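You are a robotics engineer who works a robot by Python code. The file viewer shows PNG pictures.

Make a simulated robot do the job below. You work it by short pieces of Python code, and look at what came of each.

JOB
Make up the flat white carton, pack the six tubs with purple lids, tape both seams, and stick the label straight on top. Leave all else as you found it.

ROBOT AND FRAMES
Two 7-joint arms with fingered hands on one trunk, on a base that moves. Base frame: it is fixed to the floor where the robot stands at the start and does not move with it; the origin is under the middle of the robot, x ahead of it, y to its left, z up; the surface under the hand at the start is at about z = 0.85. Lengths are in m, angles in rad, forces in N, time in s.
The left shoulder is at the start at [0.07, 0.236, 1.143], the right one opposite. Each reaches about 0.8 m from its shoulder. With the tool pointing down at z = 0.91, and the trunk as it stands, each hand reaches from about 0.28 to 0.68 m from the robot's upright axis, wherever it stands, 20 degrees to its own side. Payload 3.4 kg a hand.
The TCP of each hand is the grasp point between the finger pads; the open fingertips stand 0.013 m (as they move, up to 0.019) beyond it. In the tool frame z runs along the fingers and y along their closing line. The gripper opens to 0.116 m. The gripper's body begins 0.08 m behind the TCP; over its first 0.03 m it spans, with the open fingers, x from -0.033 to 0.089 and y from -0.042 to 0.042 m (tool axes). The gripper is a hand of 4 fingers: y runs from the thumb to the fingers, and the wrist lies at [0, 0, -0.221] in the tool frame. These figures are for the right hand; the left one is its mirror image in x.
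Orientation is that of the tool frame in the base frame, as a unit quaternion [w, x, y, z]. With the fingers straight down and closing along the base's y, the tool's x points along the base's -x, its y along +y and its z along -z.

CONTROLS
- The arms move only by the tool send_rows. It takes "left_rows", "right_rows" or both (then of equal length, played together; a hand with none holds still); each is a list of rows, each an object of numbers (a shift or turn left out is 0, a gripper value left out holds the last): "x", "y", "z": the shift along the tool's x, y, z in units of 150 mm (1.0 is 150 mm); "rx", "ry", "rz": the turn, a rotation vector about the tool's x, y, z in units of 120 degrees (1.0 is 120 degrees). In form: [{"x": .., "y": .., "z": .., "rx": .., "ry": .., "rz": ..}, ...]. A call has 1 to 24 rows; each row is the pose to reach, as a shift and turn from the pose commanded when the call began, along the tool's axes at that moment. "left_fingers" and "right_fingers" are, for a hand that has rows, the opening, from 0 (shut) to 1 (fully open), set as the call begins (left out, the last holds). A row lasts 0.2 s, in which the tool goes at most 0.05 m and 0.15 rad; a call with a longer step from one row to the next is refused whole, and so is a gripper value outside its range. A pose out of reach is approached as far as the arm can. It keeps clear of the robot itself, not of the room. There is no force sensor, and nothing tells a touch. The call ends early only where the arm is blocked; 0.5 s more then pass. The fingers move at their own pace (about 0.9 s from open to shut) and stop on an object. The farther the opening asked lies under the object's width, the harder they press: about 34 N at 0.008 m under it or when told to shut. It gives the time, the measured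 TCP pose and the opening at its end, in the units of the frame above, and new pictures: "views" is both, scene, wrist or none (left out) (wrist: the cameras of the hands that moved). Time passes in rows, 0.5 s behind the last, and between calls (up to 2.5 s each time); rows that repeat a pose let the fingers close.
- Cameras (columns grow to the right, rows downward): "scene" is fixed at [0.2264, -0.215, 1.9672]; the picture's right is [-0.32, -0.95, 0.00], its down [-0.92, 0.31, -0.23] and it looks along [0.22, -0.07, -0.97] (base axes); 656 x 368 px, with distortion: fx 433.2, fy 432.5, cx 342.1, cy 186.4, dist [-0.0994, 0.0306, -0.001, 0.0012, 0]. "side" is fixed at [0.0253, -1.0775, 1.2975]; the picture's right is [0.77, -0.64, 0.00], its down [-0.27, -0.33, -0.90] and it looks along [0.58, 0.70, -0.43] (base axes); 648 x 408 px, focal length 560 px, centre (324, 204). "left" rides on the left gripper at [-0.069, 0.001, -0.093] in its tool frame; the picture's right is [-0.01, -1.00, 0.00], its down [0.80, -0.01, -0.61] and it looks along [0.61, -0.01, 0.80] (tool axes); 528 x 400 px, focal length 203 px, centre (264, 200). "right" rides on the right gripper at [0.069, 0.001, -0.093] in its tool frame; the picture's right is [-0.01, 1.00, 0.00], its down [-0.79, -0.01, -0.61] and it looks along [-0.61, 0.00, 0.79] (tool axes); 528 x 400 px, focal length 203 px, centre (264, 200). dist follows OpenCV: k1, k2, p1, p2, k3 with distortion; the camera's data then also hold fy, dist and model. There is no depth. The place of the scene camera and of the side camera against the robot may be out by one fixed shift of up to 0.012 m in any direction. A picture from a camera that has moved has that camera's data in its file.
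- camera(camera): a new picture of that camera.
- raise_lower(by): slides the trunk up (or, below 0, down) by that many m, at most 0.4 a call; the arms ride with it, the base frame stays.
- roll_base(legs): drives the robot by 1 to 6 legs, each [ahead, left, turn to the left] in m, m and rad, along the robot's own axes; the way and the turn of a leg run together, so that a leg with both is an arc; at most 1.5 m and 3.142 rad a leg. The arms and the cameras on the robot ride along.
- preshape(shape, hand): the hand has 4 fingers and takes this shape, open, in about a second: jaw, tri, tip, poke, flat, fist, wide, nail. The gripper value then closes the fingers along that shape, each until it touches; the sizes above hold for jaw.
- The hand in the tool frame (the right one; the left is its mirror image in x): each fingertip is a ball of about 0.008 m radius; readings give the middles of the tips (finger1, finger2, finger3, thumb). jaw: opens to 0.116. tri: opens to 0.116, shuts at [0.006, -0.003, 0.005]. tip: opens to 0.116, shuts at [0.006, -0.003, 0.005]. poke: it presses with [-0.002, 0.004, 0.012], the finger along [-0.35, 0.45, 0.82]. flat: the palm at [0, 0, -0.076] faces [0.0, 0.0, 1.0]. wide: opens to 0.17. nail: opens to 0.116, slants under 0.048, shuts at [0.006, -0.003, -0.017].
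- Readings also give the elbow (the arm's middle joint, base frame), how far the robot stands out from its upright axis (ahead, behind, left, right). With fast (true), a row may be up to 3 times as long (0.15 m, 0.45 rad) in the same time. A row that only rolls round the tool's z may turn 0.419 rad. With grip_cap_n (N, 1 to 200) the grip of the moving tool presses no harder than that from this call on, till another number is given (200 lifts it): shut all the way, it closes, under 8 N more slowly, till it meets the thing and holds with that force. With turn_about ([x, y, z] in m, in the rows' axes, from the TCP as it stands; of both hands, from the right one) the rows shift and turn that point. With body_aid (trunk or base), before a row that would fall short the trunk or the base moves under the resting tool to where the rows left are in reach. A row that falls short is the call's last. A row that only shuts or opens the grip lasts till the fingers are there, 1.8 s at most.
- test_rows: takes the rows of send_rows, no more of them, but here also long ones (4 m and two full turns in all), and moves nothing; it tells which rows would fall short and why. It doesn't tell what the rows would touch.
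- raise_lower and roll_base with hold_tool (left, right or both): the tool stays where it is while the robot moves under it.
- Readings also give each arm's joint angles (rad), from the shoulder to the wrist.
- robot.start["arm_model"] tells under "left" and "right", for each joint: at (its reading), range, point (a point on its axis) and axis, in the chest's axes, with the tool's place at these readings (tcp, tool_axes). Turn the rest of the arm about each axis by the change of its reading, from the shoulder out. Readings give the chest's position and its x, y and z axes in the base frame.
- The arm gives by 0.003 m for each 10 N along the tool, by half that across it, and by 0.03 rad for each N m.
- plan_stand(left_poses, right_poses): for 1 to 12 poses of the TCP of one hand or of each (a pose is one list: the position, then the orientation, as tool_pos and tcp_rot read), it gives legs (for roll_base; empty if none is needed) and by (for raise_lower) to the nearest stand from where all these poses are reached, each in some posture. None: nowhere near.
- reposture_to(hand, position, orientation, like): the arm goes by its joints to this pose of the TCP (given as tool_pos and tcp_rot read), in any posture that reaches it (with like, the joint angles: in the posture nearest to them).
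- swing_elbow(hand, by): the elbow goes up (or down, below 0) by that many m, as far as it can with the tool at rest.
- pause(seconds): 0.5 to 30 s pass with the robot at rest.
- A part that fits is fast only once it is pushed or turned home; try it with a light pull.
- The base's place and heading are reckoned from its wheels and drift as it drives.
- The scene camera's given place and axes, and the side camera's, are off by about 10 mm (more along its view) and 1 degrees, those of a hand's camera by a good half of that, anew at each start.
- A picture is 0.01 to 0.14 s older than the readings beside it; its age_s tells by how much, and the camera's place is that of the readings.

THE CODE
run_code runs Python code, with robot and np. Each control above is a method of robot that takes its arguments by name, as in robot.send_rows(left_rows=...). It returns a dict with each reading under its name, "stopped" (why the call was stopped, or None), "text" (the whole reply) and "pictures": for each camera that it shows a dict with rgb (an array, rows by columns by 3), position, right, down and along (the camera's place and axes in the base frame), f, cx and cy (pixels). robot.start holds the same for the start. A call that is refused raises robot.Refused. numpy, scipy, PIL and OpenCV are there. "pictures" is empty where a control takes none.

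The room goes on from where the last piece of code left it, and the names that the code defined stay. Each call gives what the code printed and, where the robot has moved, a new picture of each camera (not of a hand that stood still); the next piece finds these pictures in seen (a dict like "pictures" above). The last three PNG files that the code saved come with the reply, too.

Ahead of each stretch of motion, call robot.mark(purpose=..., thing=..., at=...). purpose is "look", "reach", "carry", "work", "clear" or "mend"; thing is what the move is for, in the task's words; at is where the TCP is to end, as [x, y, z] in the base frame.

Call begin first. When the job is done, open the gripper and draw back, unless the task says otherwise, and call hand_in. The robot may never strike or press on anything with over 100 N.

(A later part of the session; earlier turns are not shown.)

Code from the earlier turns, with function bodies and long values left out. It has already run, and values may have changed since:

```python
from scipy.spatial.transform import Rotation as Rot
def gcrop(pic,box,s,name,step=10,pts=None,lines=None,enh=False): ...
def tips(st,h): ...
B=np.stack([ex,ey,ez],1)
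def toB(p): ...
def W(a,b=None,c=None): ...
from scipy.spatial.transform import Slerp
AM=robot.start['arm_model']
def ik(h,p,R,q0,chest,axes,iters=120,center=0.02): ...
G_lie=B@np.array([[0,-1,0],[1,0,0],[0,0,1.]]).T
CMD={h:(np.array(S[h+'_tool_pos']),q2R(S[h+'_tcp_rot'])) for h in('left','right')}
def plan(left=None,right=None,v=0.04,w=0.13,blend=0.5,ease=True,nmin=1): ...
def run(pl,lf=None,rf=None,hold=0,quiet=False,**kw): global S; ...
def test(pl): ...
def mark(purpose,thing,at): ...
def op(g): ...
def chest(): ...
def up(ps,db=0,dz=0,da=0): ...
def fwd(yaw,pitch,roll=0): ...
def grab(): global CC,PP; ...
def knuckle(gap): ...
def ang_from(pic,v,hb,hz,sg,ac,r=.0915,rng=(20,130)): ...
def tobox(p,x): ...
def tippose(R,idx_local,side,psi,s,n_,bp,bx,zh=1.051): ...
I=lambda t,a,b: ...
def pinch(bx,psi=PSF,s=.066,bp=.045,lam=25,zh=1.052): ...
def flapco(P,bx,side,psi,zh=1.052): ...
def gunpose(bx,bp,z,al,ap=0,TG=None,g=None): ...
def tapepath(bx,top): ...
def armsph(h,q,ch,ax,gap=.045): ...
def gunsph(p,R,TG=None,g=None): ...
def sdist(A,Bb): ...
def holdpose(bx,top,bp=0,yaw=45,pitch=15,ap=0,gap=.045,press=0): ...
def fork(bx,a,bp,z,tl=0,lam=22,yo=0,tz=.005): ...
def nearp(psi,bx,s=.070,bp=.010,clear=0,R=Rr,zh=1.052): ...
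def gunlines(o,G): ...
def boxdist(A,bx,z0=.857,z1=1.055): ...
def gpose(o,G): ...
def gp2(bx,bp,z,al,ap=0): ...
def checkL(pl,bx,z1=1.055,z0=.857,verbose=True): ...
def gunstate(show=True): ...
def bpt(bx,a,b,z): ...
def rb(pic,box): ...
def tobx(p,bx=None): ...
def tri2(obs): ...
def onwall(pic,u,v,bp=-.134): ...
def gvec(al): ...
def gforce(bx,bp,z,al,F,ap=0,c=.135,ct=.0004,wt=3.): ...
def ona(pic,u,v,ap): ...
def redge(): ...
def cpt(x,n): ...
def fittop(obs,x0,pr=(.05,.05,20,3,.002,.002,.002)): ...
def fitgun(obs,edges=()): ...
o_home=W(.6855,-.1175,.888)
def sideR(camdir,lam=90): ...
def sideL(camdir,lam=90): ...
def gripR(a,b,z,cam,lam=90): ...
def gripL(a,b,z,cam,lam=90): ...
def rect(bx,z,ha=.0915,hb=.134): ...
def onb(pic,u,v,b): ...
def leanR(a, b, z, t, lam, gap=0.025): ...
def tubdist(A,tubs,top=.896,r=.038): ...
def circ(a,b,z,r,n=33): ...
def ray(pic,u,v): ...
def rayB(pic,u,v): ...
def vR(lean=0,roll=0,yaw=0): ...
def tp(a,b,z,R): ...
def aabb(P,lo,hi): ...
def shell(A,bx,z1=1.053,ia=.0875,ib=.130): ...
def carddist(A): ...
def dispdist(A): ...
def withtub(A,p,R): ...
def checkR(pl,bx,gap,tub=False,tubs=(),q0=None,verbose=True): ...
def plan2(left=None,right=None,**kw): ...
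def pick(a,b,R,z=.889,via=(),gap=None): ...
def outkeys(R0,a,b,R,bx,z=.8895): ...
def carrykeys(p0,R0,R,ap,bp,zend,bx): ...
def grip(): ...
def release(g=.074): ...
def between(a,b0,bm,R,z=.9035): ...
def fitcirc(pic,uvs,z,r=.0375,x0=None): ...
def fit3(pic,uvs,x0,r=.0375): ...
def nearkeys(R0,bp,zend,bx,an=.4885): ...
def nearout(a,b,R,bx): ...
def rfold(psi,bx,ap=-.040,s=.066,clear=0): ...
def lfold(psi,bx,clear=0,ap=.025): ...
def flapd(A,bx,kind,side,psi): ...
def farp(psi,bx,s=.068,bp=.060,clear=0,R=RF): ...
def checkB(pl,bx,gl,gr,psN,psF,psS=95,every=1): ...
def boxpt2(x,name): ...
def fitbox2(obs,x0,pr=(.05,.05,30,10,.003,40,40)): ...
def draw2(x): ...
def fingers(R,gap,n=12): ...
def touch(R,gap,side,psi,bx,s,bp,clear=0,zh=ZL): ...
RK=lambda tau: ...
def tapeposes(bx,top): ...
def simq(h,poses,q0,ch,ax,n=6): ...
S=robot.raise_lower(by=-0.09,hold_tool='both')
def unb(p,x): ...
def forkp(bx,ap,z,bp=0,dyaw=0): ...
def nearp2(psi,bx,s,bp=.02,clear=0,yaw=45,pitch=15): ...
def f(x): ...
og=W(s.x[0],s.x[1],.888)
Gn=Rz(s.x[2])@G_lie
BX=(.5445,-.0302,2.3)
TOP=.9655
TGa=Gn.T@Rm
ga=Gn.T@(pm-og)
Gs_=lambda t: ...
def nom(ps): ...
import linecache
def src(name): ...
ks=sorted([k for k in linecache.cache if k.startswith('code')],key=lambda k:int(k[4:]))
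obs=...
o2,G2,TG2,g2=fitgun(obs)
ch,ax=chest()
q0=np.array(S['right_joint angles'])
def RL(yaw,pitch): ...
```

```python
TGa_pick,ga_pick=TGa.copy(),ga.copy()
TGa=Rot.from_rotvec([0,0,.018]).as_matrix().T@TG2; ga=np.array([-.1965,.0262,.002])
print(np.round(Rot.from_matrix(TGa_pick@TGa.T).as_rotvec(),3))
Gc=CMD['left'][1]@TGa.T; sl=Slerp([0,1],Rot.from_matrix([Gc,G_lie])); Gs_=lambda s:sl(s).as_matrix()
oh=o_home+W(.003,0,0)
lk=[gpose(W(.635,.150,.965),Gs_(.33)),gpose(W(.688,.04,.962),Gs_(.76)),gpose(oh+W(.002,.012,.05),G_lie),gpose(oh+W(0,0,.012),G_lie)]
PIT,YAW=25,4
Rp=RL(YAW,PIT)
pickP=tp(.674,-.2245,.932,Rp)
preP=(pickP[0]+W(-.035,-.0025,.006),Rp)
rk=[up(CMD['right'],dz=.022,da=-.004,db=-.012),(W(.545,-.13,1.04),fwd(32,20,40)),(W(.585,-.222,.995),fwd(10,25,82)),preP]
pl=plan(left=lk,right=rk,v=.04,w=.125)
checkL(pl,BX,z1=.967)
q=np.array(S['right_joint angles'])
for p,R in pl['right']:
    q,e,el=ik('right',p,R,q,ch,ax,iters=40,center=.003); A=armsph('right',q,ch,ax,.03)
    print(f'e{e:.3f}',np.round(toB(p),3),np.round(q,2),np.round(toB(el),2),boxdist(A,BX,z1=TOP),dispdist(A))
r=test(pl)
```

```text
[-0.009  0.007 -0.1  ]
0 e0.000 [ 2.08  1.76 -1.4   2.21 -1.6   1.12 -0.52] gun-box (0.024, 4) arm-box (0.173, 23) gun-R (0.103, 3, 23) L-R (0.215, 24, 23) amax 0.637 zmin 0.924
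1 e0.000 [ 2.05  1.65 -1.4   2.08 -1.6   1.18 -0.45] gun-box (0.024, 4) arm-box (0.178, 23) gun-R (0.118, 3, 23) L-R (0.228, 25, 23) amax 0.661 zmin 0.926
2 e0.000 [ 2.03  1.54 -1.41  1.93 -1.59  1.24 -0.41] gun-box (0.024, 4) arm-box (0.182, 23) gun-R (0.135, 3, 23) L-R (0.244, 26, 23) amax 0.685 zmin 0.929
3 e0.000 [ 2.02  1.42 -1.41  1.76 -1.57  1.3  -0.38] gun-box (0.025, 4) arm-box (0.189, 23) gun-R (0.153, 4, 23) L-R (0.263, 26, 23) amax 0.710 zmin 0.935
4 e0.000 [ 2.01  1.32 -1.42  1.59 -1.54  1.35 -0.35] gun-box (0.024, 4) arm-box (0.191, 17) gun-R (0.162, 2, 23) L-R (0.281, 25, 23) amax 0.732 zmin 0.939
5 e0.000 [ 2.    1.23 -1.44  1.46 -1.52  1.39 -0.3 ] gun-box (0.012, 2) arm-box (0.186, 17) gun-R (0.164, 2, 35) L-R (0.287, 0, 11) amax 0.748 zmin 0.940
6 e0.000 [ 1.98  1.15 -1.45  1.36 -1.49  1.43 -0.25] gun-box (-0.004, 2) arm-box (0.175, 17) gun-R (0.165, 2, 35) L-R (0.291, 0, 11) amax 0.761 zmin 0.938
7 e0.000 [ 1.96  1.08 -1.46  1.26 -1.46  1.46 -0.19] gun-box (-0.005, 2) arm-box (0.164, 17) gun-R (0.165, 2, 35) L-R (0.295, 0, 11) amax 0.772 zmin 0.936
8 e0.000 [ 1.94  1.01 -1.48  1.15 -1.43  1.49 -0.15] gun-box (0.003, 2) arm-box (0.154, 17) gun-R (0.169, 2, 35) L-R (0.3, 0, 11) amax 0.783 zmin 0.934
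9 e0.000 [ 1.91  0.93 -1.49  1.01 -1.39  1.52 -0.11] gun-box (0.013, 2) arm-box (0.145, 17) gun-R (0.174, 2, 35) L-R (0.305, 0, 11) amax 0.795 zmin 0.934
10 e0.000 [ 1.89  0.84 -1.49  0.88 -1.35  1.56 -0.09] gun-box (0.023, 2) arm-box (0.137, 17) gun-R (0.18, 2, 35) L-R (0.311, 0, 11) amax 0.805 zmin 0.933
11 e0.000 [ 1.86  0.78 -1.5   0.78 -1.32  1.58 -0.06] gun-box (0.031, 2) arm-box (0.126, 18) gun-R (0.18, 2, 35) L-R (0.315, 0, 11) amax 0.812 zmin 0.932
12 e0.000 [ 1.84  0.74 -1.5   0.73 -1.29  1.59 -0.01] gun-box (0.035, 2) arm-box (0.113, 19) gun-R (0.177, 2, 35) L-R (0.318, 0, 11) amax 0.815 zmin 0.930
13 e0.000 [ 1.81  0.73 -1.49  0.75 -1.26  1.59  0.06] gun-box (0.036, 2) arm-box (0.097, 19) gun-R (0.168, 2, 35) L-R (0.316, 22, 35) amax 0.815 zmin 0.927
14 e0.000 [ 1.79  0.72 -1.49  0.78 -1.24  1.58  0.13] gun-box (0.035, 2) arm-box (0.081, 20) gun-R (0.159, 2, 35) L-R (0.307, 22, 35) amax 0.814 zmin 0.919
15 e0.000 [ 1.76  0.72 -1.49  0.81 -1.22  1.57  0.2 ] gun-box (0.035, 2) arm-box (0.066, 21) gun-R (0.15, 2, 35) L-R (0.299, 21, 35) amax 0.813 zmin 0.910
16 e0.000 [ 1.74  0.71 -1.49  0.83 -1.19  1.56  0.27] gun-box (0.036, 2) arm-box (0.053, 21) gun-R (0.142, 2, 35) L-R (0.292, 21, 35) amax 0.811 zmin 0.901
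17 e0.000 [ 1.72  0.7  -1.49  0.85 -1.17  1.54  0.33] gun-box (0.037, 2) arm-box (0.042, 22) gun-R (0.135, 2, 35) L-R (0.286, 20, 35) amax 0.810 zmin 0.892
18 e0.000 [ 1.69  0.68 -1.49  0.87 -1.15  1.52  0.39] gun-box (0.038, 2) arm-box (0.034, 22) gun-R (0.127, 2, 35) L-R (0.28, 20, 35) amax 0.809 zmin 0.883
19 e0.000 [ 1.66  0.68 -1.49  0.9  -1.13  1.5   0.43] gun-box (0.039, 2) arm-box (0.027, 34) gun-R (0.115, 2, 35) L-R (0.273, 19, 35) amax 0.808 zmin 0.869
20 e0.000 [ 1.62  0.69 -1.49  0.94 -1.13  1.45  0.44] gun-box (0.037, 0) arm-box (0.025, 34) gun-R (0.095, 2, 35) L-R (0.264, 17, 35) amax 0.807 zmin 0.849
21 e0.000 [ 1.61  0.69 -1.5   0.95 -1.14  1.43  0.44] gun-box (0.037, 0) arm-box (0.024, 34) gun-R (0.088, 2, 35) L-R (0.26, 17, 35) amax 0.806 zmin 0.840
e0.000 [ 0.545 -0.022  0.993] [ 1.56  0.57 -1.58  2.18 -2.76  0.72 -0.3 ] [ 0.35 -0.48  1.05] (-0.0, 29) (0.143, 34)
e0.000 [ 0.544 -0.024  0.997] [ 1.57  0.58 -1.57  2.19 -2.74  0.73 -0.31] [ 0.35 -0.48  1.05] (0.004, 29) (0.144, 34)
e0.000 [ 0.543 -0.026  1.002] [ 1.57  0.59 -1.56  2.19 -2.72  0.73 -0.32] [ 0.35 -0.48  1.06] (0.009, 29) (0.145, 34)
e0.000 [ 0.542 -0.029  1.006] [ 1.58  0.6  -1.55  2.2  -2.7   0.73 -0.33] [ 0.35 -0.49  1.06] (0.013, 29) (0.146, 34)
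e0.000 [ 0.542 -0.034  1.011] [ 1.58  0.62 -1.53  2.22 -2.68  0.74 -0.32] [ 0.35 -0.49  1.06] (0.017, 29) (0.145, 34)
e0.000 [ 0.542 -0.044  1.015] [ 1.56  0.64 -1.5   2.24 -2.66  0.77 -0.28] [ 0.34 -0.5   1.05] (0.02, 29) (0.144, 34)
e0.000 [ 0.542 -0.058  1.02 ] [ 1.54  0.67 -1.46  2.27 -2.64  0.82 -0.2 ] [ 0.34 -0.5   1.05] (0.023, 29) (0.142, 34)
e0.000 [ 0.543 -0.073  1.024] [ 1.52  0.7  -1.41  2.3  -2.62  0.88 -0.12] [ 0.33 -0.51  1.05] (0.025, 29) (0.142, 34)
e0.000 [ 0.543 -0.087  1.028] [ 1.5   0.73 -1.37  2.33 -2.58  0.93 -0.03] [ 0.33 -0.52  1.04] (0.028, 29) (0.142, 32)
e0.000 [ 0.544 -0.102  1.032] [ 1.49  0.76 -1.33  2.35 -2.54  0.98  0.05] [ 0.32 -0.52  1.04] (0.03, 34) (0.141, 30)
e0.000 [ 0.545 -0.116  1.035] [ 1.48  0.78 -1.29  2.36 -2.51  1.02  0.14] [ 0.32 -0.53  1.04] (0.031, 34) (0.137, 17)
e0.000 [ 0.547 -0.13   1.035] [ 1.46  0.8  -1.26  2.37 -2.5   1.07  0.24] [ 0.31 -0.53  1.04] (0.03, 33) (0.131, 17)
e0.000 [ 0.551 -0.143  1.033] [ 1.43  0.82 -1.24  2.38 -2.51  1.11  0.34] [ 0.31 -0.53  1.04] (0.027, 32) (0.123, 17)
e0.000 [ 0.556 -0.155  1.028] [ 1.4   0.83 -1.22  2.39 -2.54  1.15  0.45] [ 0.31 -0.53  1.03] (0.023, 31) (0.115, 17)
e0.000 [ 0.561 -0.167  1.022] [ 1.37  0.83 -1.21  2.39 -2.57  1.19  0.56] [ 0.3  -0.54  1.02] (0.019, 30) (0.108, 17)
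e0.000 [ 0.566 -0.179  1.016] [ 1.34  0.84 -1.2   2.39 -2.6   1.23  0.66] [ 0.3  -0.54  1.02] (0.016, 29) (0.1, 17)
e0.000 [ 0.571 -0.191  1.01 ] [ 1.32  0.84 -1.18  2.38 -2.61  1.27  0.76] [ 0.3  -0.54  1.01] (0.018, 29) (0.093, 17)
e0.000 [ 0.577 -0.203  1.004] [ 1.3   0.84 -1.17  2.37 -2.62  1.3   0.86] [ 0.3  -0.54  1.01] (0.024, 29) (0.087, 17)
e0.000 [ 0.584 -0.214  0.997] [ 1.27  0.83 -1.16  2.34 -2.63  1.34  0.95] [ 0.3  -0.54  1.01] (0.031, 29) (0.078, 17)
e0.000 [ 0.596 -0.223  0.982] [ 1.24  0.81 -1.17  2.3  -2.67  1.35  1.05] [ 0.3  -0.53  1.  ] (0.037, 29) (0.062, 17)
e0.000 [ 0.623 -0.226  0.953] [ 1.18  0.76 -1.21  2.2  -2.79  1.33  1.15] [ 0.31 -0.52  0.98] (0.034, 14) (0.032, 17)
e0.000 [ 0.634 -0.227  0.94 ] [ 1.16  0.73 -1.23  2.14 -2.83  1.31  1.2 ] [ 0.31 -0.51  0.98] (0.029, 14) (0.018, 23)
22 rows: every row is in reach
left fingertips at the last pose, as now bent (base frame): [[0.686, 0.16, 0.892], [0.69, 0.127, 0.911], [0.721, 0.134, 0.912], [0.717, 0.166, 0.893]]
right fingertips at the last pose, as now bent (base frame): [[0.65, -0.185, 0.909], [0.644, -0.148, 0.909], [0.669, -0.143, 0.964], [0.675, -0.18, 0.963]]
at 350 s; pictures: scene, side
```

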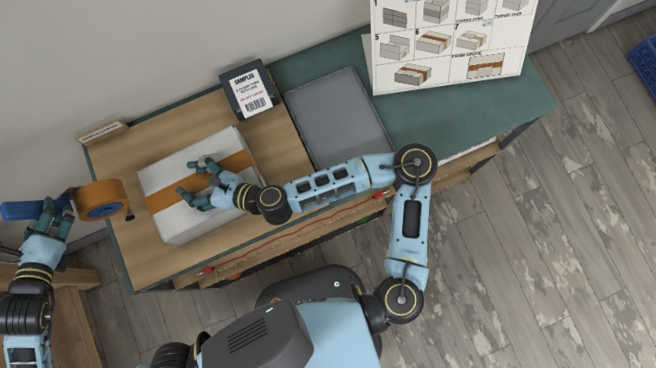

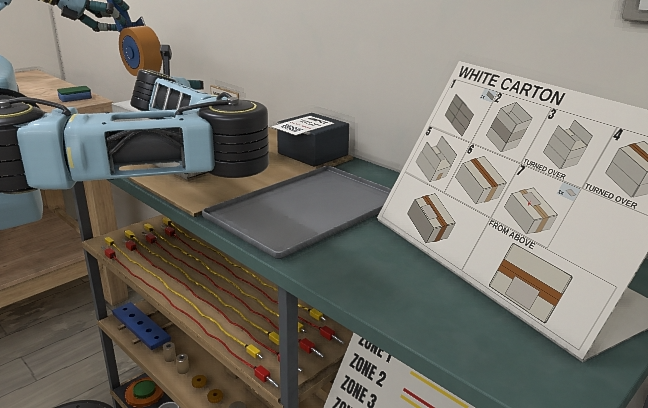

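```python
lk=[gpose(W(.64,.152,.995),Gs_(.33)),gpose(W(.688,.04,.99),Gs_(.76)),gpose(oh+W(.002,.012,.055),G_lie),gpose(oh+W(0,0,.013),G_lie)]
rk=[up(CMD['right'],dz=.03,da=-.004,db=-.025),(W(.548,-.14,1.045),fwd(30,21,42)),(W(.59,-.223,.992),fwd(9,25,84)),(preP[0]+W(-.004,0,.005),Rp)]
pl=plan(left=lk,right=rk,v=.04,w=.125)
endL=gpose(oh+W(0,0,.001),G_lie)
pl['left']+=[gpose(oh+W(0,0,.005),G_lie),endL]; pl['right']+=[(preP[0]+W(-.001,0,.001),Rp),preP]
print(len(pl['left']),[boxdist(gunsph(p,R,TGa,ga),BX,z1=.967)[0] for p,R in pl['left']])
r=test(pl)
if 'every row' in r['text'] and min(boxdist(gunsph(p,R,TGa,ga),BX,z1=.967)[0] for p,R in pl['left'])>.012:
    mark('carry','tape gun (back to its place)',endL[0])
    run(pl,rf=op(.026))
    grab()
    gcrop(CC['scene'],(70,60,330,260),4.2,'s.png',step=10,lines=gunlines(oh,G_lie)+[rect(BX,TOP)])
    gcrop(CC['left'],(120,0,420,330),3.2,'h.png',step=20,lines=gunlines(oh,G_lie))
    gcrop(CC['side'],(130,40,380,210),4.4,'d.png',step=10,lines=gunlines(oh,G_lie))
```

```text
24 [0.025, 0.027, 0.031, 0.036, 0.034, 0.027, 0.019, 0.018, 0.021, 0.027, 0.034, 0.039, 0.042, 0.041, 0.04, 0.038, 0.037, 0.037, 0.038, 0.039, 0.038, 0.037, 0.037, 0.037]
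24 rows: every row is in reach
left fingertips at the last pose, as now bent (base frame): [[0.686, 0.16, 0.881], [0.69, 0.127, 0.9], [0.721, 0.134, 0.901], [0.717, 0.166, 0.882]]
right fingertips at the last pose, as now bent (base frame): [[0.65, -0.185, 0.909], [0.644, -0.148, 0.909], [0.669, -0.143, 0.964], [0.675, -0.18, 0.963]]
24 rows
L B [0.7158 0.0807 0.8944] err mm [1.1 1.7 3.4] rot [-0.003  0.002  0.003] open 0.0245 q [ 1.6   0.72 -1.51  0.99 -1.13  1.4   0.44] elb [0.41 0.27 1.06]
R B [ 0.6372 -0.2262  0.9372] err mm [ 2.7  1.1 -2.9] rot [-0.001  0.007  0.007] open 0.0269 q [ 1.2   0.75 -1.27  2.15 -2.83  1.3   1.23] elb [ 0.31 -0.52  0.98]
t 355.7 stopped None chest [ 0.0799 -0.0908  1.0559]
at 356 s; pictures: scene, right, left, side, s.png, h.png, d.png
```

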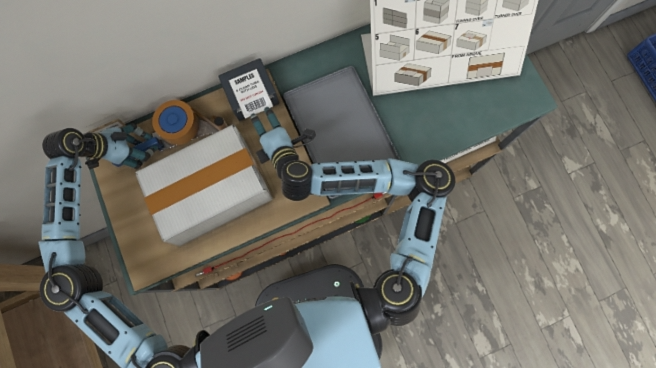

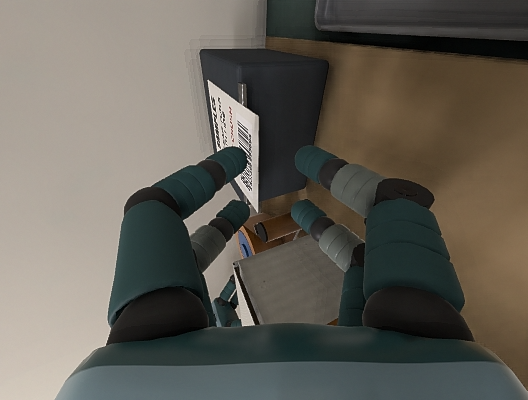

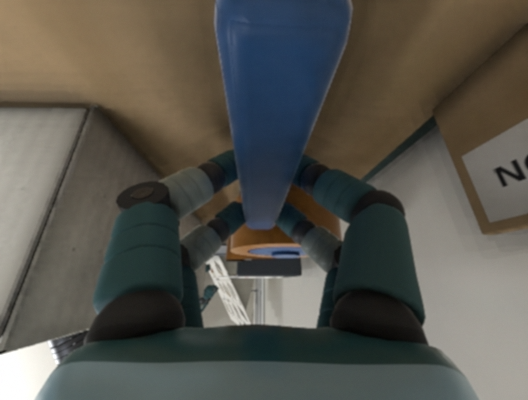

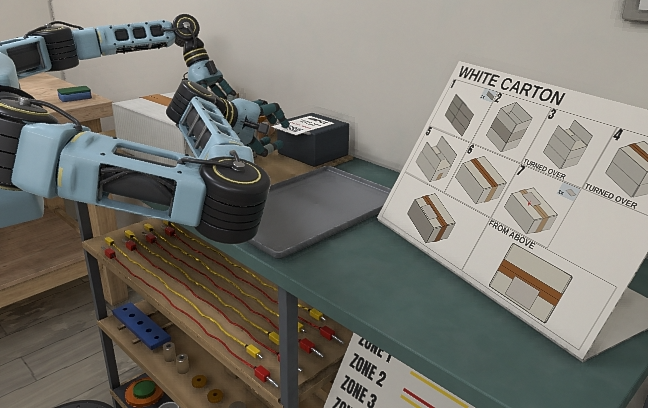

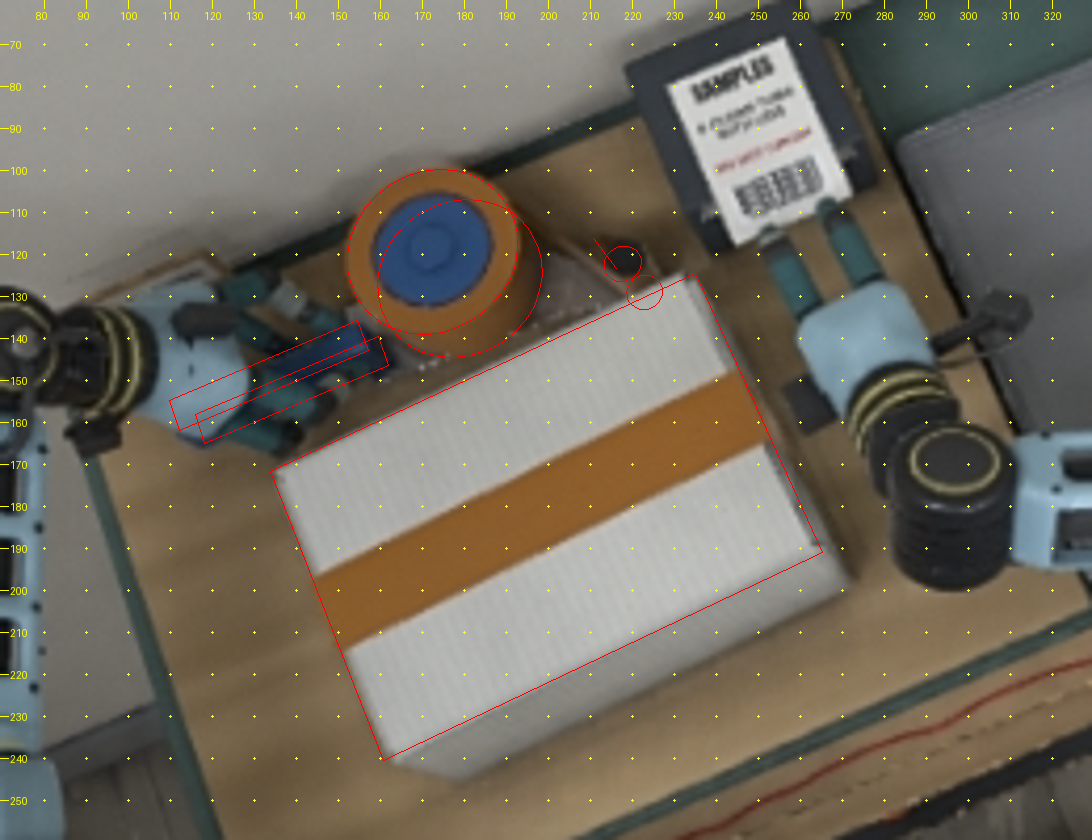

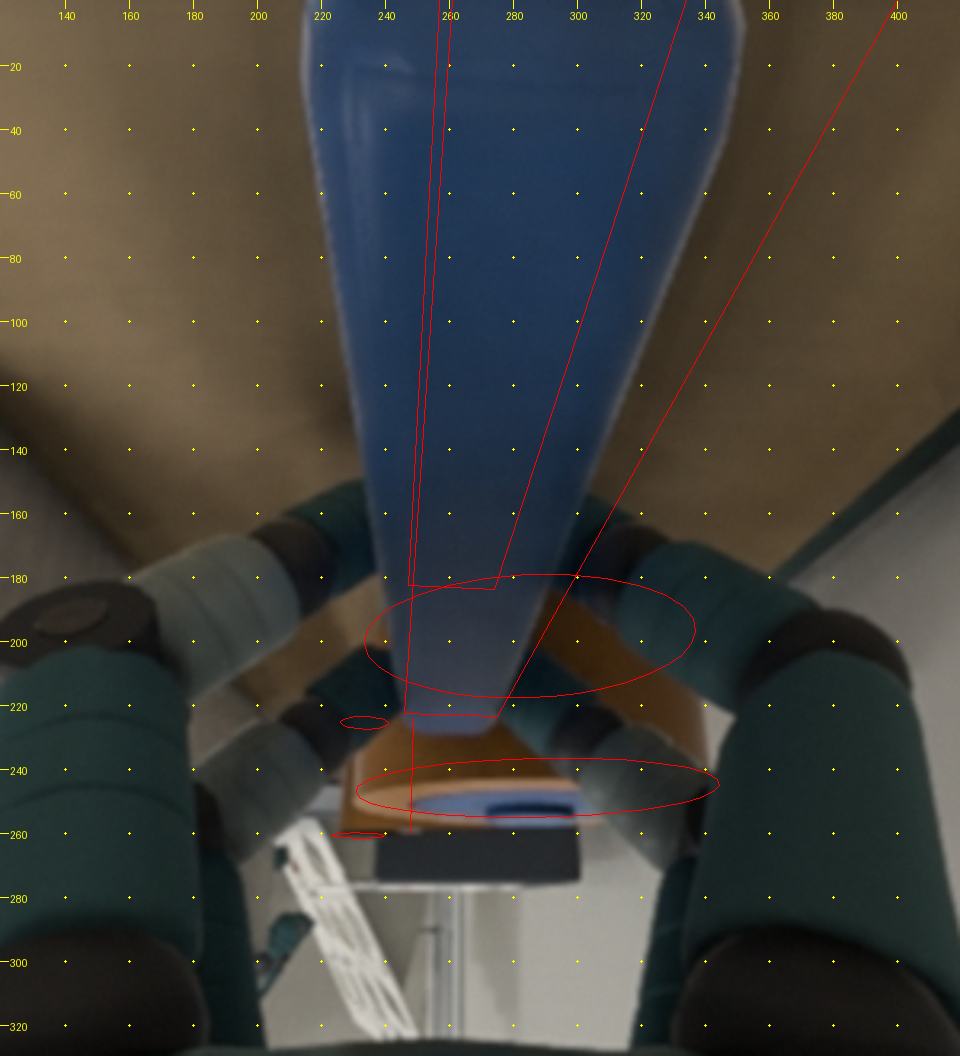

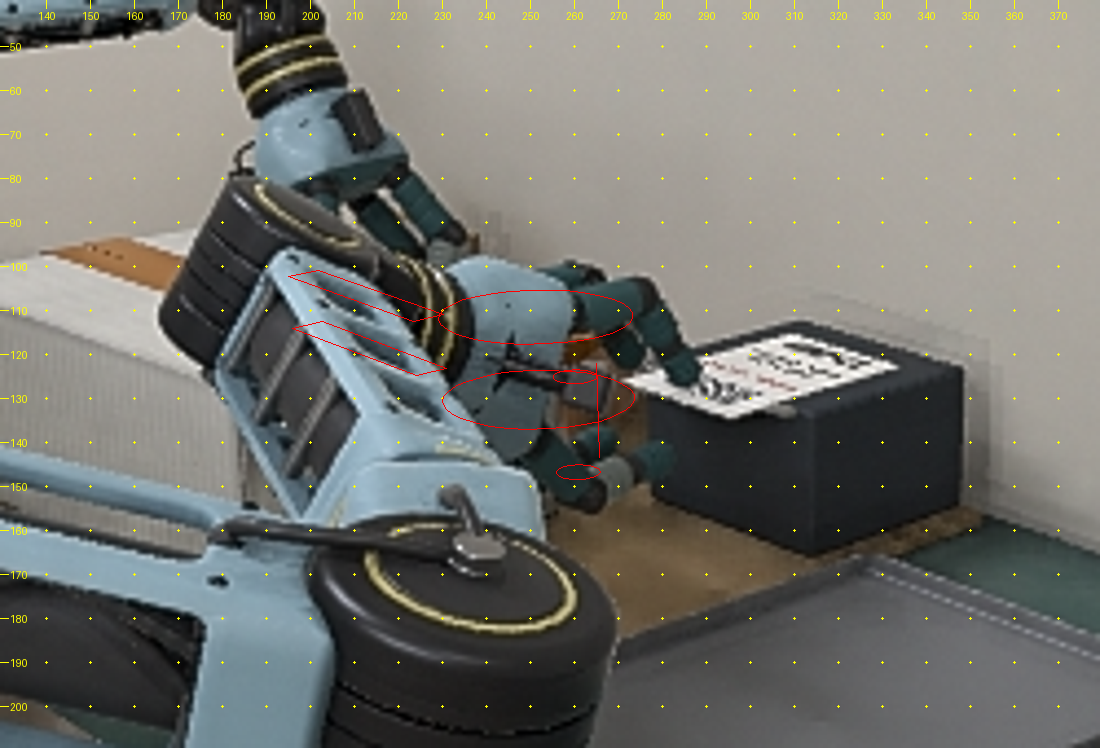

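```python
tp_=tips(S,'right')
gcrop(CC['right'],(180,60,350,240),6,'h.png',step=10,pts=tp_)
gcrop(CC['scene'],(210,55,290,135),12,'s.png',step=10,pts=tp_)
gcrop(CC['side'],(250,100,350,170),11,'d.png',step=10,pts=tp_)
print(np.round([toB(t) for t in tp_],4))
```

```text
[[ 0.6337 -0.2454  0.9157]
 [ 0.6309 -0.2081  0.916 ]
 [ 0.6488 -0.2064  0.9546]
 [ 0.6511 -0.243   0.9544]]
at 356 s; pictures: h.png, s.png, d.png
```

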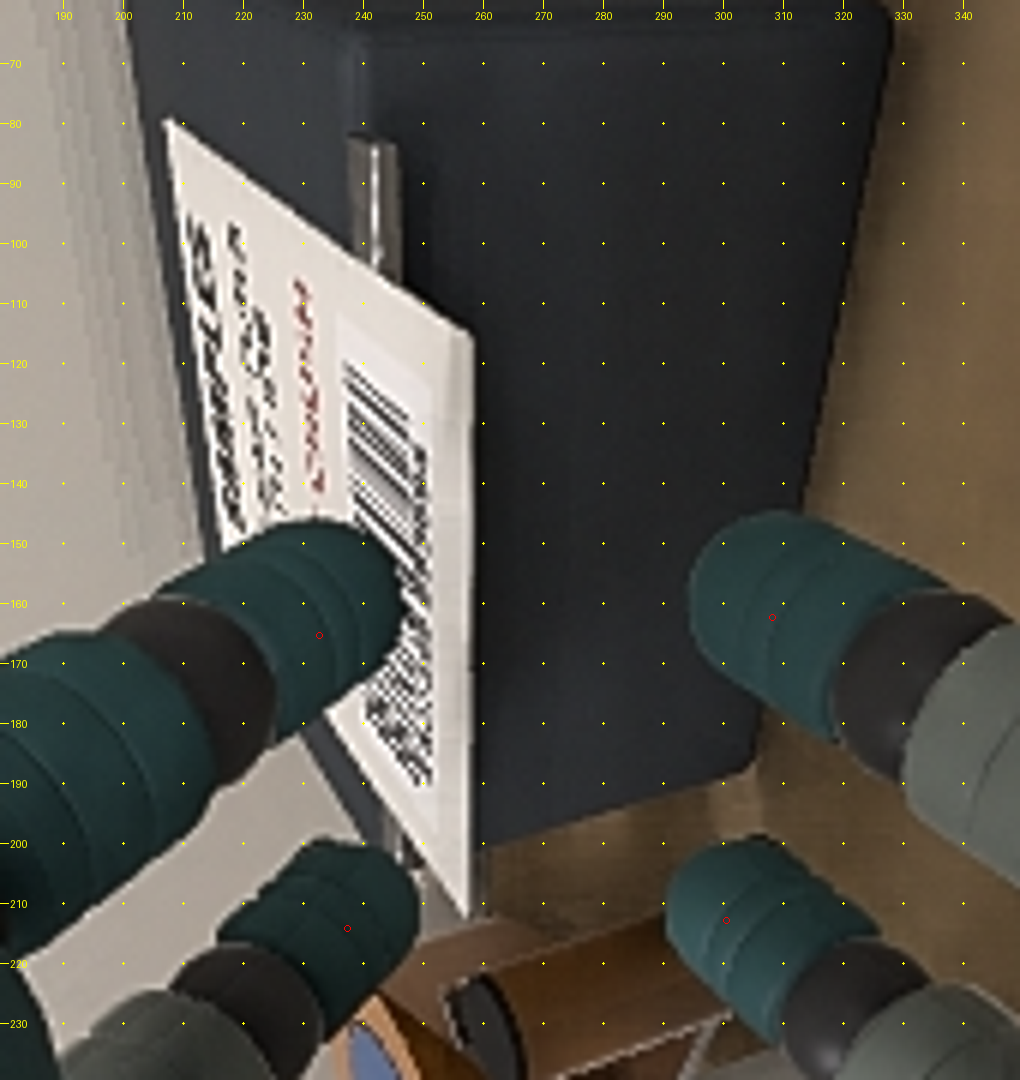

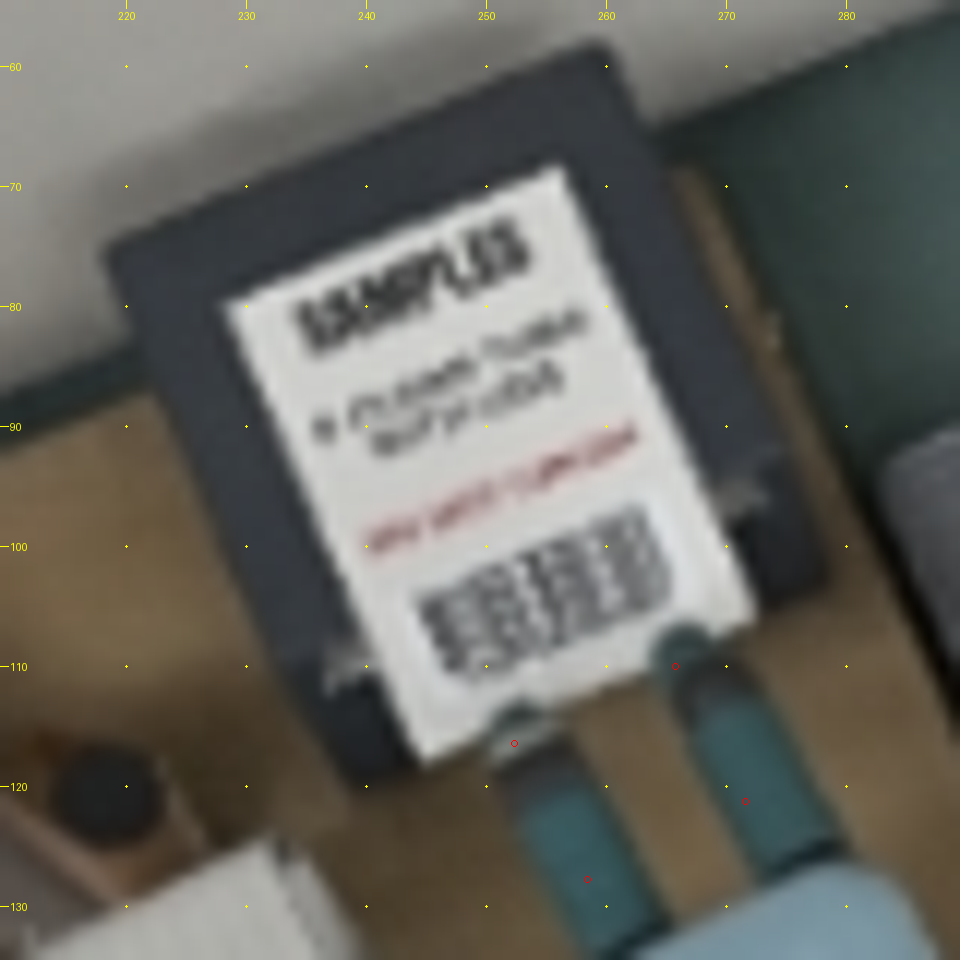

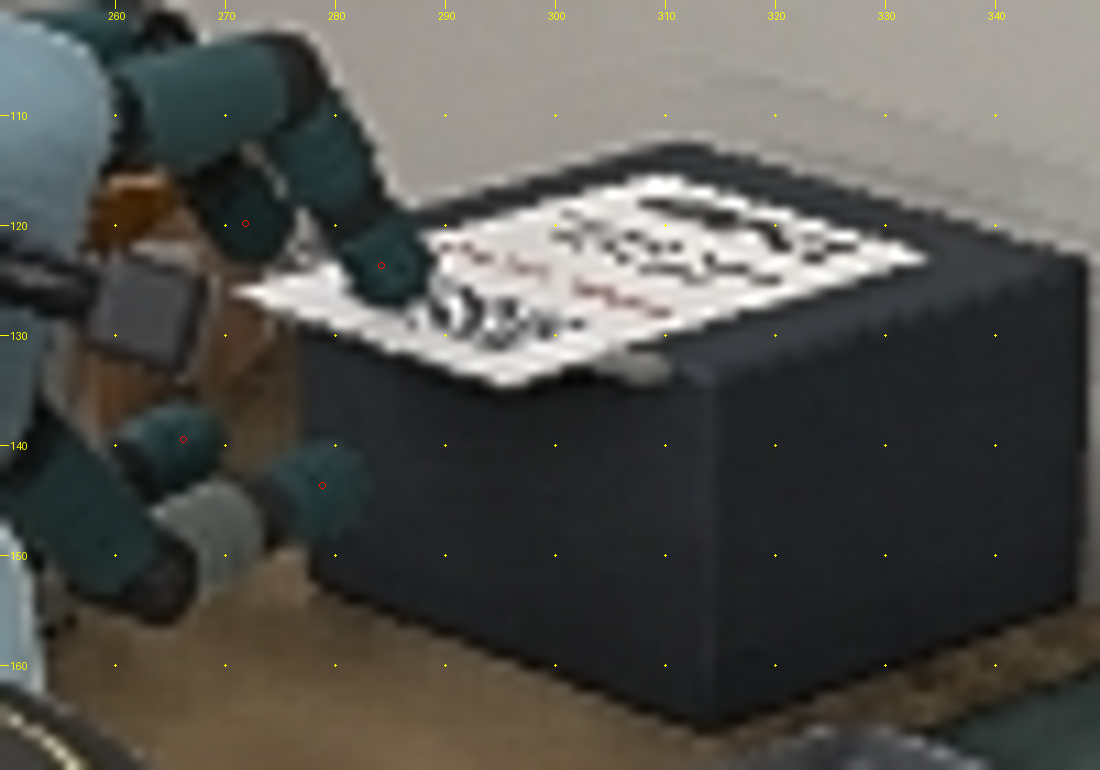

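```python
sc,sd,rc=CC['scene'],CC['side'],CC['right']
LC=[]
for nm,ob in[('NR',[(sc,272.6,106.2),(sd,296,134.8),(rc,258,114.8)]),('NL',[(sc,244.8,118.5),(sd,270.5,126),(rc,257.8,213)]),('FR',[(sc,256.2,68),(sd,334.3,123),(rc,207,78.5)]),('FL',[(sc,227.8,79.8),(sd,309,115.2)]),
  ('dispFRtop',[(sd,314,133.5),(rc,240,66)]),('dispFRbot',[(sd,314,166),(rc,329,62),(sc,278.5,103.5)]),('dispFLbot',[(sd,277.5,152),(rc,305,188),(sc,239.5,120.5)]),('barR',[(sd,307.5,133),(rc,242,83),(sc,272.5,95.5)])]:
    p,res=tri2(ob); p2,res2=tri2([o for o in ob if o[0] is not rc]) if len([o for o in ob if o[0] is not rc])>1 else (p,0); LC.append(p); print(nm,np.round(toB(p),4),res,'| fixed cams',np.round(toB(p2),4))
for nm,ob in [('tipUR',[(sc,266.2,109.2),(sd,284.8,123.4),(rc,232.5,160)]),('tipUL',[(sc,252.8,115.6),(sd,271.8,119.6),(rc,237.5,211.5)]),('tipLR',[(sd,278.8,143.7),(rc,308.5,158.5)]),('tipLL',[(sd,266.2,139.8),(rc,301,210.5)])]:
    p,res=tri2(ob); print(nm,np.round(toB(p),4),res)
```

```text
NR [ 0.6644 -0.2634  0.9325] [array([ 0.2, -0.4]), array([-0.3,  0. ]), array([0.7, 0.9])] | fixed cams [ 0.6644 -0.263   0.9321]
NL [ 0.6614 -0.1865  0.9334] [array([ 0. , -0.2]), array([0.1, 0.2]), array([0.1, 0.9])] | fixed cams [ 0.6611 -0.1864  0.9337]
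FR [ 0.7794 -0.2624  0.9339] [array([-0.1,  0. ]), array([-0.1,  0. ]), array([-0.1, -0.4])] | fixed cams [ 0.7793 -0.2626  0.934 ]
FL [ 0.7781 -0.1833  0.9344] [array([-0.,  0.]), array([ 0., -0.])] | fixed cams [ 0.7781 -0.1833  0.9344]
dispFRtop [ 0.6976 -0.2829  0.9316] [array([-0.1,  0.6]), array([-1.9,  0.2])] | fixed cams [ 0.6976 -0.2829  0.9316]
dispFRbot [ 0.6979 -0.2827  0.8596] [array([-0.5,  0.3]), array([-0.4,  1. ]), array([ 0.3, -0.5])] | fixed cams [ 0.6981 -0.2822  0.8596]
dispFLbot [ 0.6945 -0.1673  0.8608] [array([-0.4,  0.2]), array([-0.3, -0.1]), array([ 0.1, -0.3])] | fixed cams [ 0.6946 -0.1674  0.861 ]
barR [ 0.6897 -0.2737  0.933 ] [array([0.6, 0.2]), array([-0.8,  2.8]), array([0.3, 0.2])] | fixed cams [ 0.6898 -0.2727  0.9334]
tipUR [ 0.6523 -0.2448  0.9545] [array([0.1, 0.1]), array([0.4, 0.3]), array([-0.8,  1.6])]
tipUL [ 0.6494 -0.2077  0.9548] [array([-0.1,  0.4]), array([0.6, 0.2]), array([-0.8,  0.9])]
tipLR [ 0.631  -0.2494  0.9177] [array([ 0.3, -0.2]), array([1. , 0.7])]
tipLL [ 0.6314 -0.2087  0.9152] [array([ 0.4, -0. ]), array([0.4, 1.1])]
at 356 s; pictures: none, as the robot has not moved
```

```python
LC0=[p.copy() for p in LC[:4]]
cm=np.mean(tips(S,'right'),0); tgt=W(.6745,-.2245,.933)
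pickP=(CMD['right'][0]+tgt-cm,Rp)
pl=plan(left=[up(CMD['left'],dz=-.0035)],right=[pickP],v=.012)
r=test(pl)
if 'every row' in r['text']:
    mark('reach','label',pickP[0])
    run(pl)
    cm=np.mean(tips(S,'right'),0); print('ball centre',toB(cm),'off',toB(cm-tgt))
    if np.linalg.norm(cm-tgt)<.0025:
        run({'left':[CMD['left']],'right':[pickP]},lf=.27,rf=0,hold=1,grip_cap_n=18)
        print(np.round([toB(t) for t in tips(S,'right')],4))
    grab()
    gcrop(CC['right'],(150,40,380,260),4.5,'h.png',step=20,lines=[[LC0[i] for i in(0,1,3,2,0)]])
    gcrop(CC['side'],(230,90,360,175),8,'d.png',step=10,lines=[[LC0[i] for i in(0,1,3,2,0)]])
    gcrop(CC['scene'],(90,55,310,200),5,'s.png',step=10,lines=gunlines(oh,G_lie))
```

```text
4 rows: every row is in reach
left fingertips at the last pose, as now bent (base frame): [[0.686, 0.16, 0.878], [0.691, 0.128, 0.897], [0.721, 0.134, 0.898], [0.717, 0.167, 0.879]]
right fingertips at the last pose, as now bent (base frame): [[0.687, -0.18, 0.914], [0.681, -0.142, 0.914], [0.698, -0.139, 0.952], [0.704, -0.176, 0.953]]
4 rows
L B [0.7171 0.0798 0.8906] err mm [2.4 0.8 3.1] rot [-0.007  0.001 -0.001] open 0.0247 q [ 1.59  0.72 -1.51  0.99 -1.13  1.4   0.44] elb [0.41 0.27 1.06]
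R B [ 0.6701 -0.2256  0.936 ] err mm [ 2.2  0.5 -1.9] rot [-0.002  0.008  0.006] open 0.0269 q [ 1.21  0.69 -1.26  2.02 -2.81  1.23  1.18] elb [ 0.33 -0.51  0.98]
t 356.9 stopped None chest [ 0.0799 -0.0907  1.0559]
ball centre [ 0.674  -0.2251  0.934 ] off [-0.0005 -0.0006  0.001 ]
2 rows
L B [0.7158 0.0783 0.8906] err mm [ 1.1 -0.7  3.1] rot [ 0.005 -0.001  0.001] open 0.0458 q [ 1.59  0.72 -1.51  1.   -1.14  1.39  0.44] elb [0.41 0.28 1.07]
R B [ 0.6693 -0.2265  0.9375] err mm [ 1.4 -0.4 -0.4] rot [0.001 0.001 0.006] open 0.0009 q [ 1.21  0.69 -1.26  2.02 -2.82  1.23  1.19] elb [ 0.33 -0.51  0.98]
t 359.0 stopped None chest [ 0.0796 -0.0907  1.0559]
[[ 0.6721 -0.2459  0.9316]
 [ 0.6694 -0.2075  0.9297]
 [ 0.674  -0.2075  0.941 ]
 [ 0.6758 -0.244   0.9418]]
at 359 s; pictures: scene, right, left, side, h.png, d.png, s.png
```

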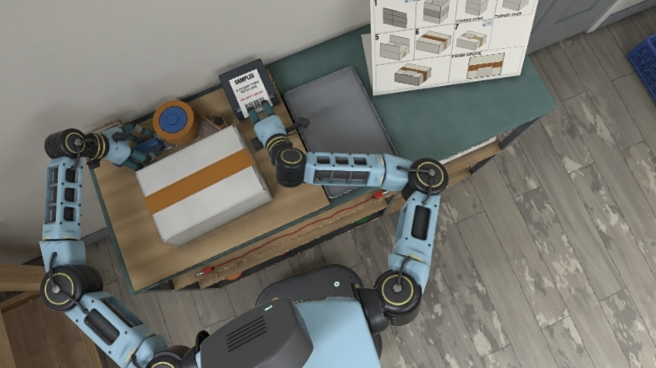

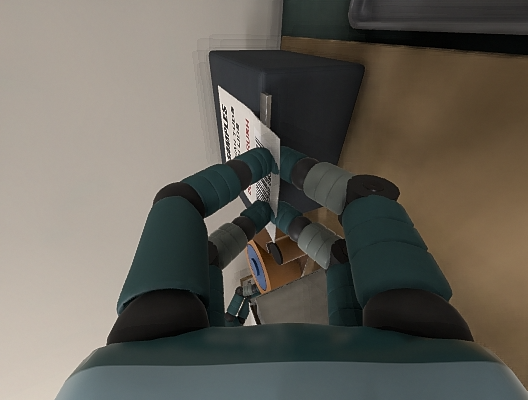

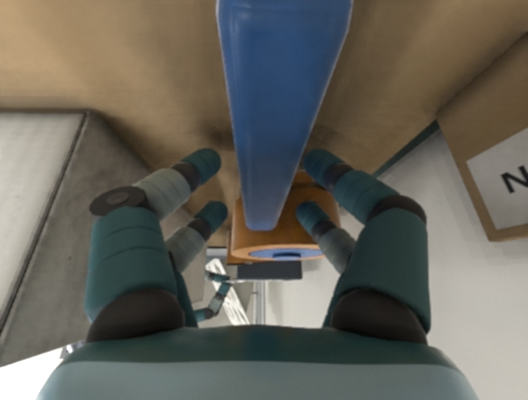

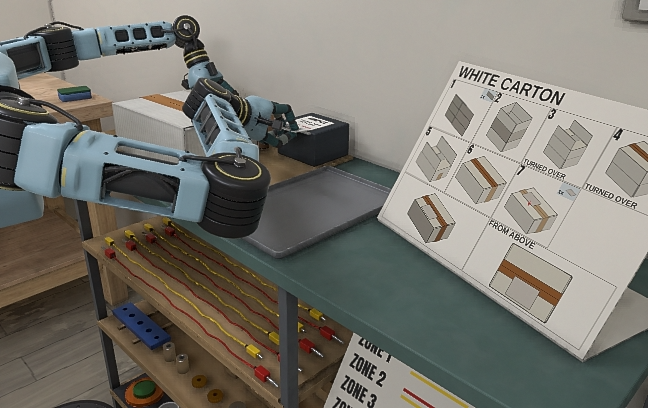

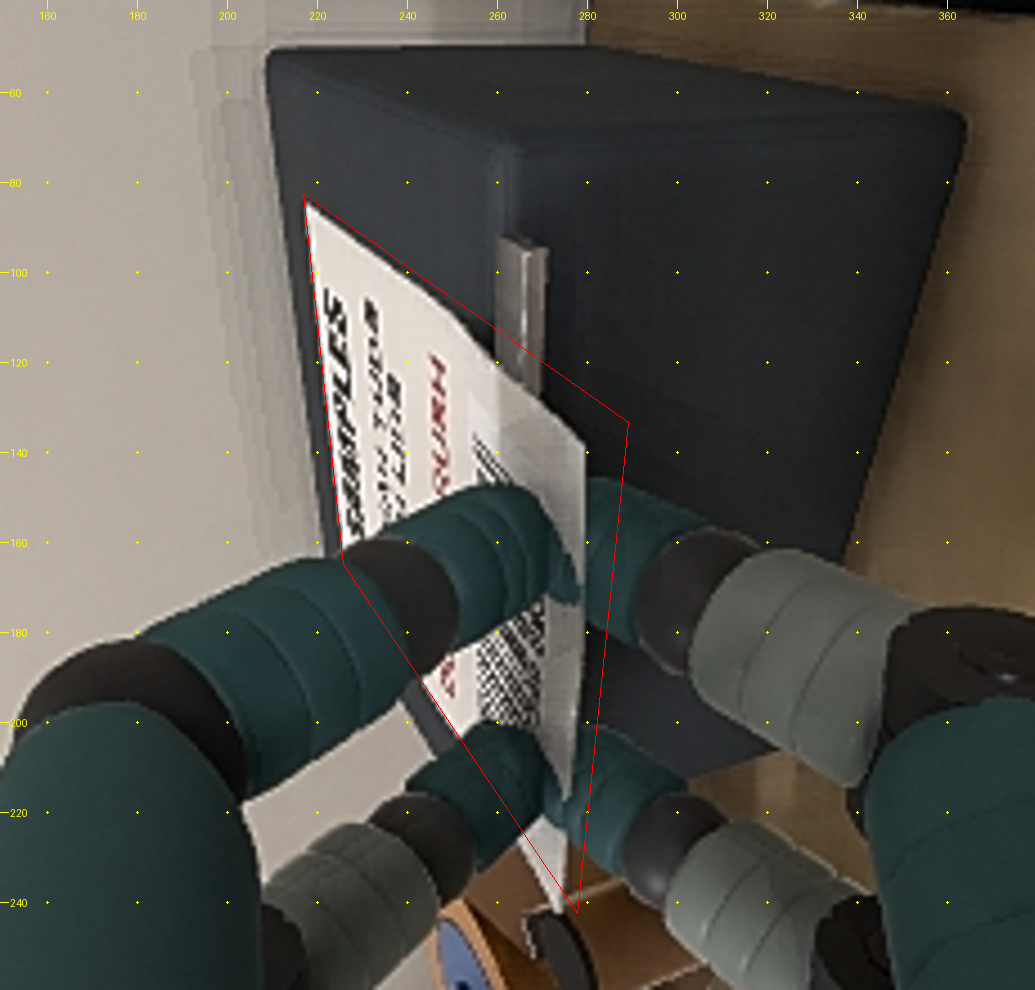

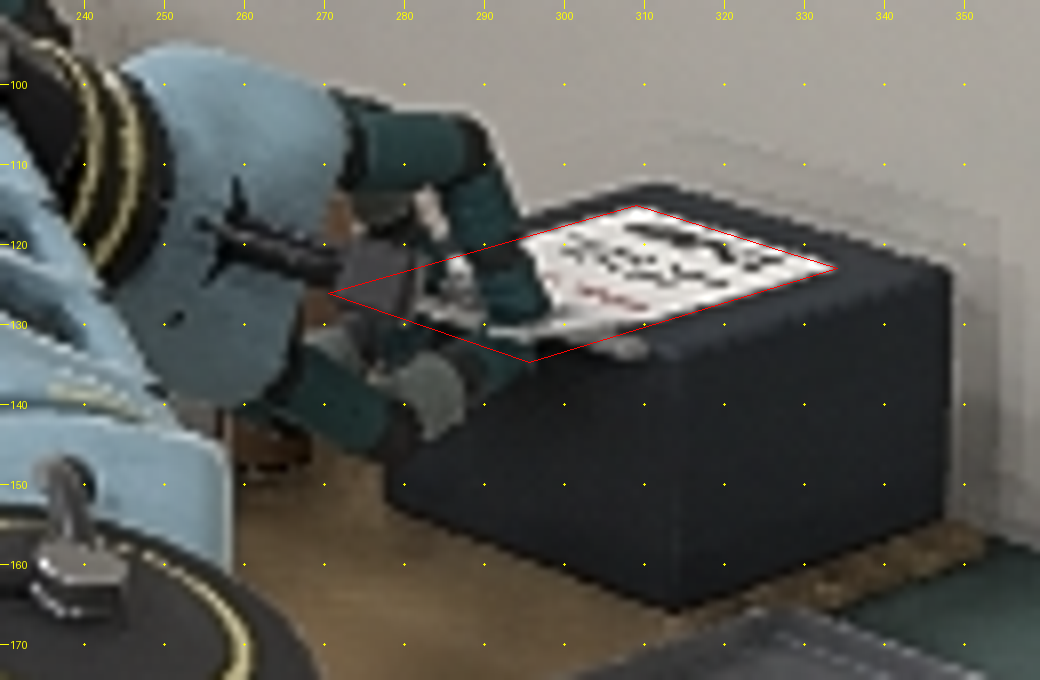

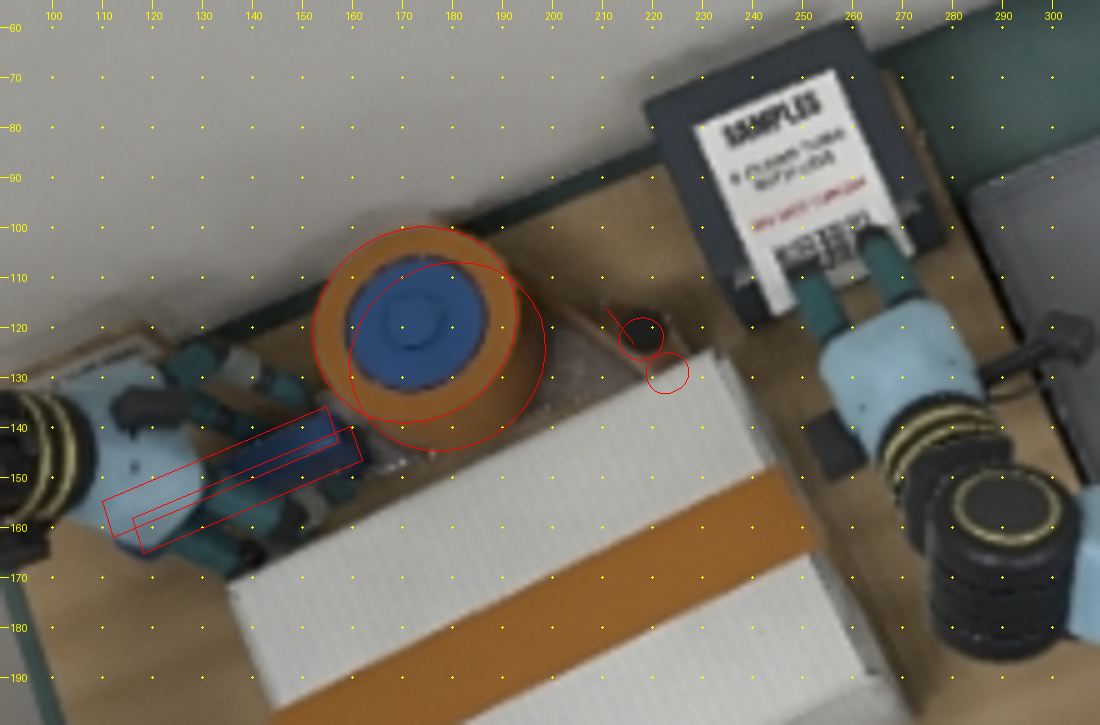

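```python
lk=[up(CMD['left'],db=.018,dz=.04),up(CMD['left'],db=.03,dz=.10,da=-.02)]
rk=[up(pickP,da=-.014,dz=.012),up(pickP,da=-.035,dz=.045)]
pl=plan(left=lk,right=rk,v=.016,w=.1)
r=test(pl)
if 'every row' in r['text']:
    mark('work','label (peel it off the dispenser)',rk[-1][0])
    run(pl)
    print(np.round([toB(t) for t in tips(S,'right')],4))
    grab()
    gcrop(CC['right'],(150,40,380,260),4.5,'h.png',step=20)
    gcrop(CC['side'],(230,70,360,175),8,'d.png',step=10,lines=[[LC0[i] for i in(0,1,3,2,0)]])
    gcrop(CC['scene'],(90,55,310,200),5,'s.png',step=10,lines=gunlines(oh,G_lie))
```

```text
8 rows: every row is in reach
left fingertips at the last pose, as now bent (base frame): [[0.648, 0.184, 0.977], [0.654, 0.151, 0.995], [0.714, 0.163, 0.996], [0.709, 0.196, 0.978]]
right fingertips at the last pose, as now bent (base frame): [[0.658, -0.182, 0.974], [0.651, -0.145, 0.973], [0.656, -0.144, 0.984], [0.662, -0.181, 0.985]]
8 rows
L B [0.6939 0.1092 0.991 ] err mm [-0.8  0.2  3.5] rot [ 0.005 -0.003  0.003] open 0.0462 q [ 1.8   0.78 -1.52  1.01 -1.08  1.58  0.5 ] elb [0.39 0.29 1.1 ]
R B [ 0.6346 -0.2255  0.9809] err mm [ 1.7  0.6 -2. ] rot [-0.003  0.007  0.005] open 0.0013 q [ 1.3   0.73 -1.22  2.16 -2.7   1.36  1.18] elb [ 0.33 -0.51  1.  ]
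t 361.5 stopped None chest [ 0.0773 -0.0913  1.0532]
[[ 0.6367 -0.2444  0.9763]
 [ 0.6334 -0.2069  0.9754]
 [ 0.6388 -0.2056  0.9838]
 [ 0.6412 -0.243   0.9852]]
at 362 s; pictures: scene, right, left, side, h.png, d.png, s.png
```

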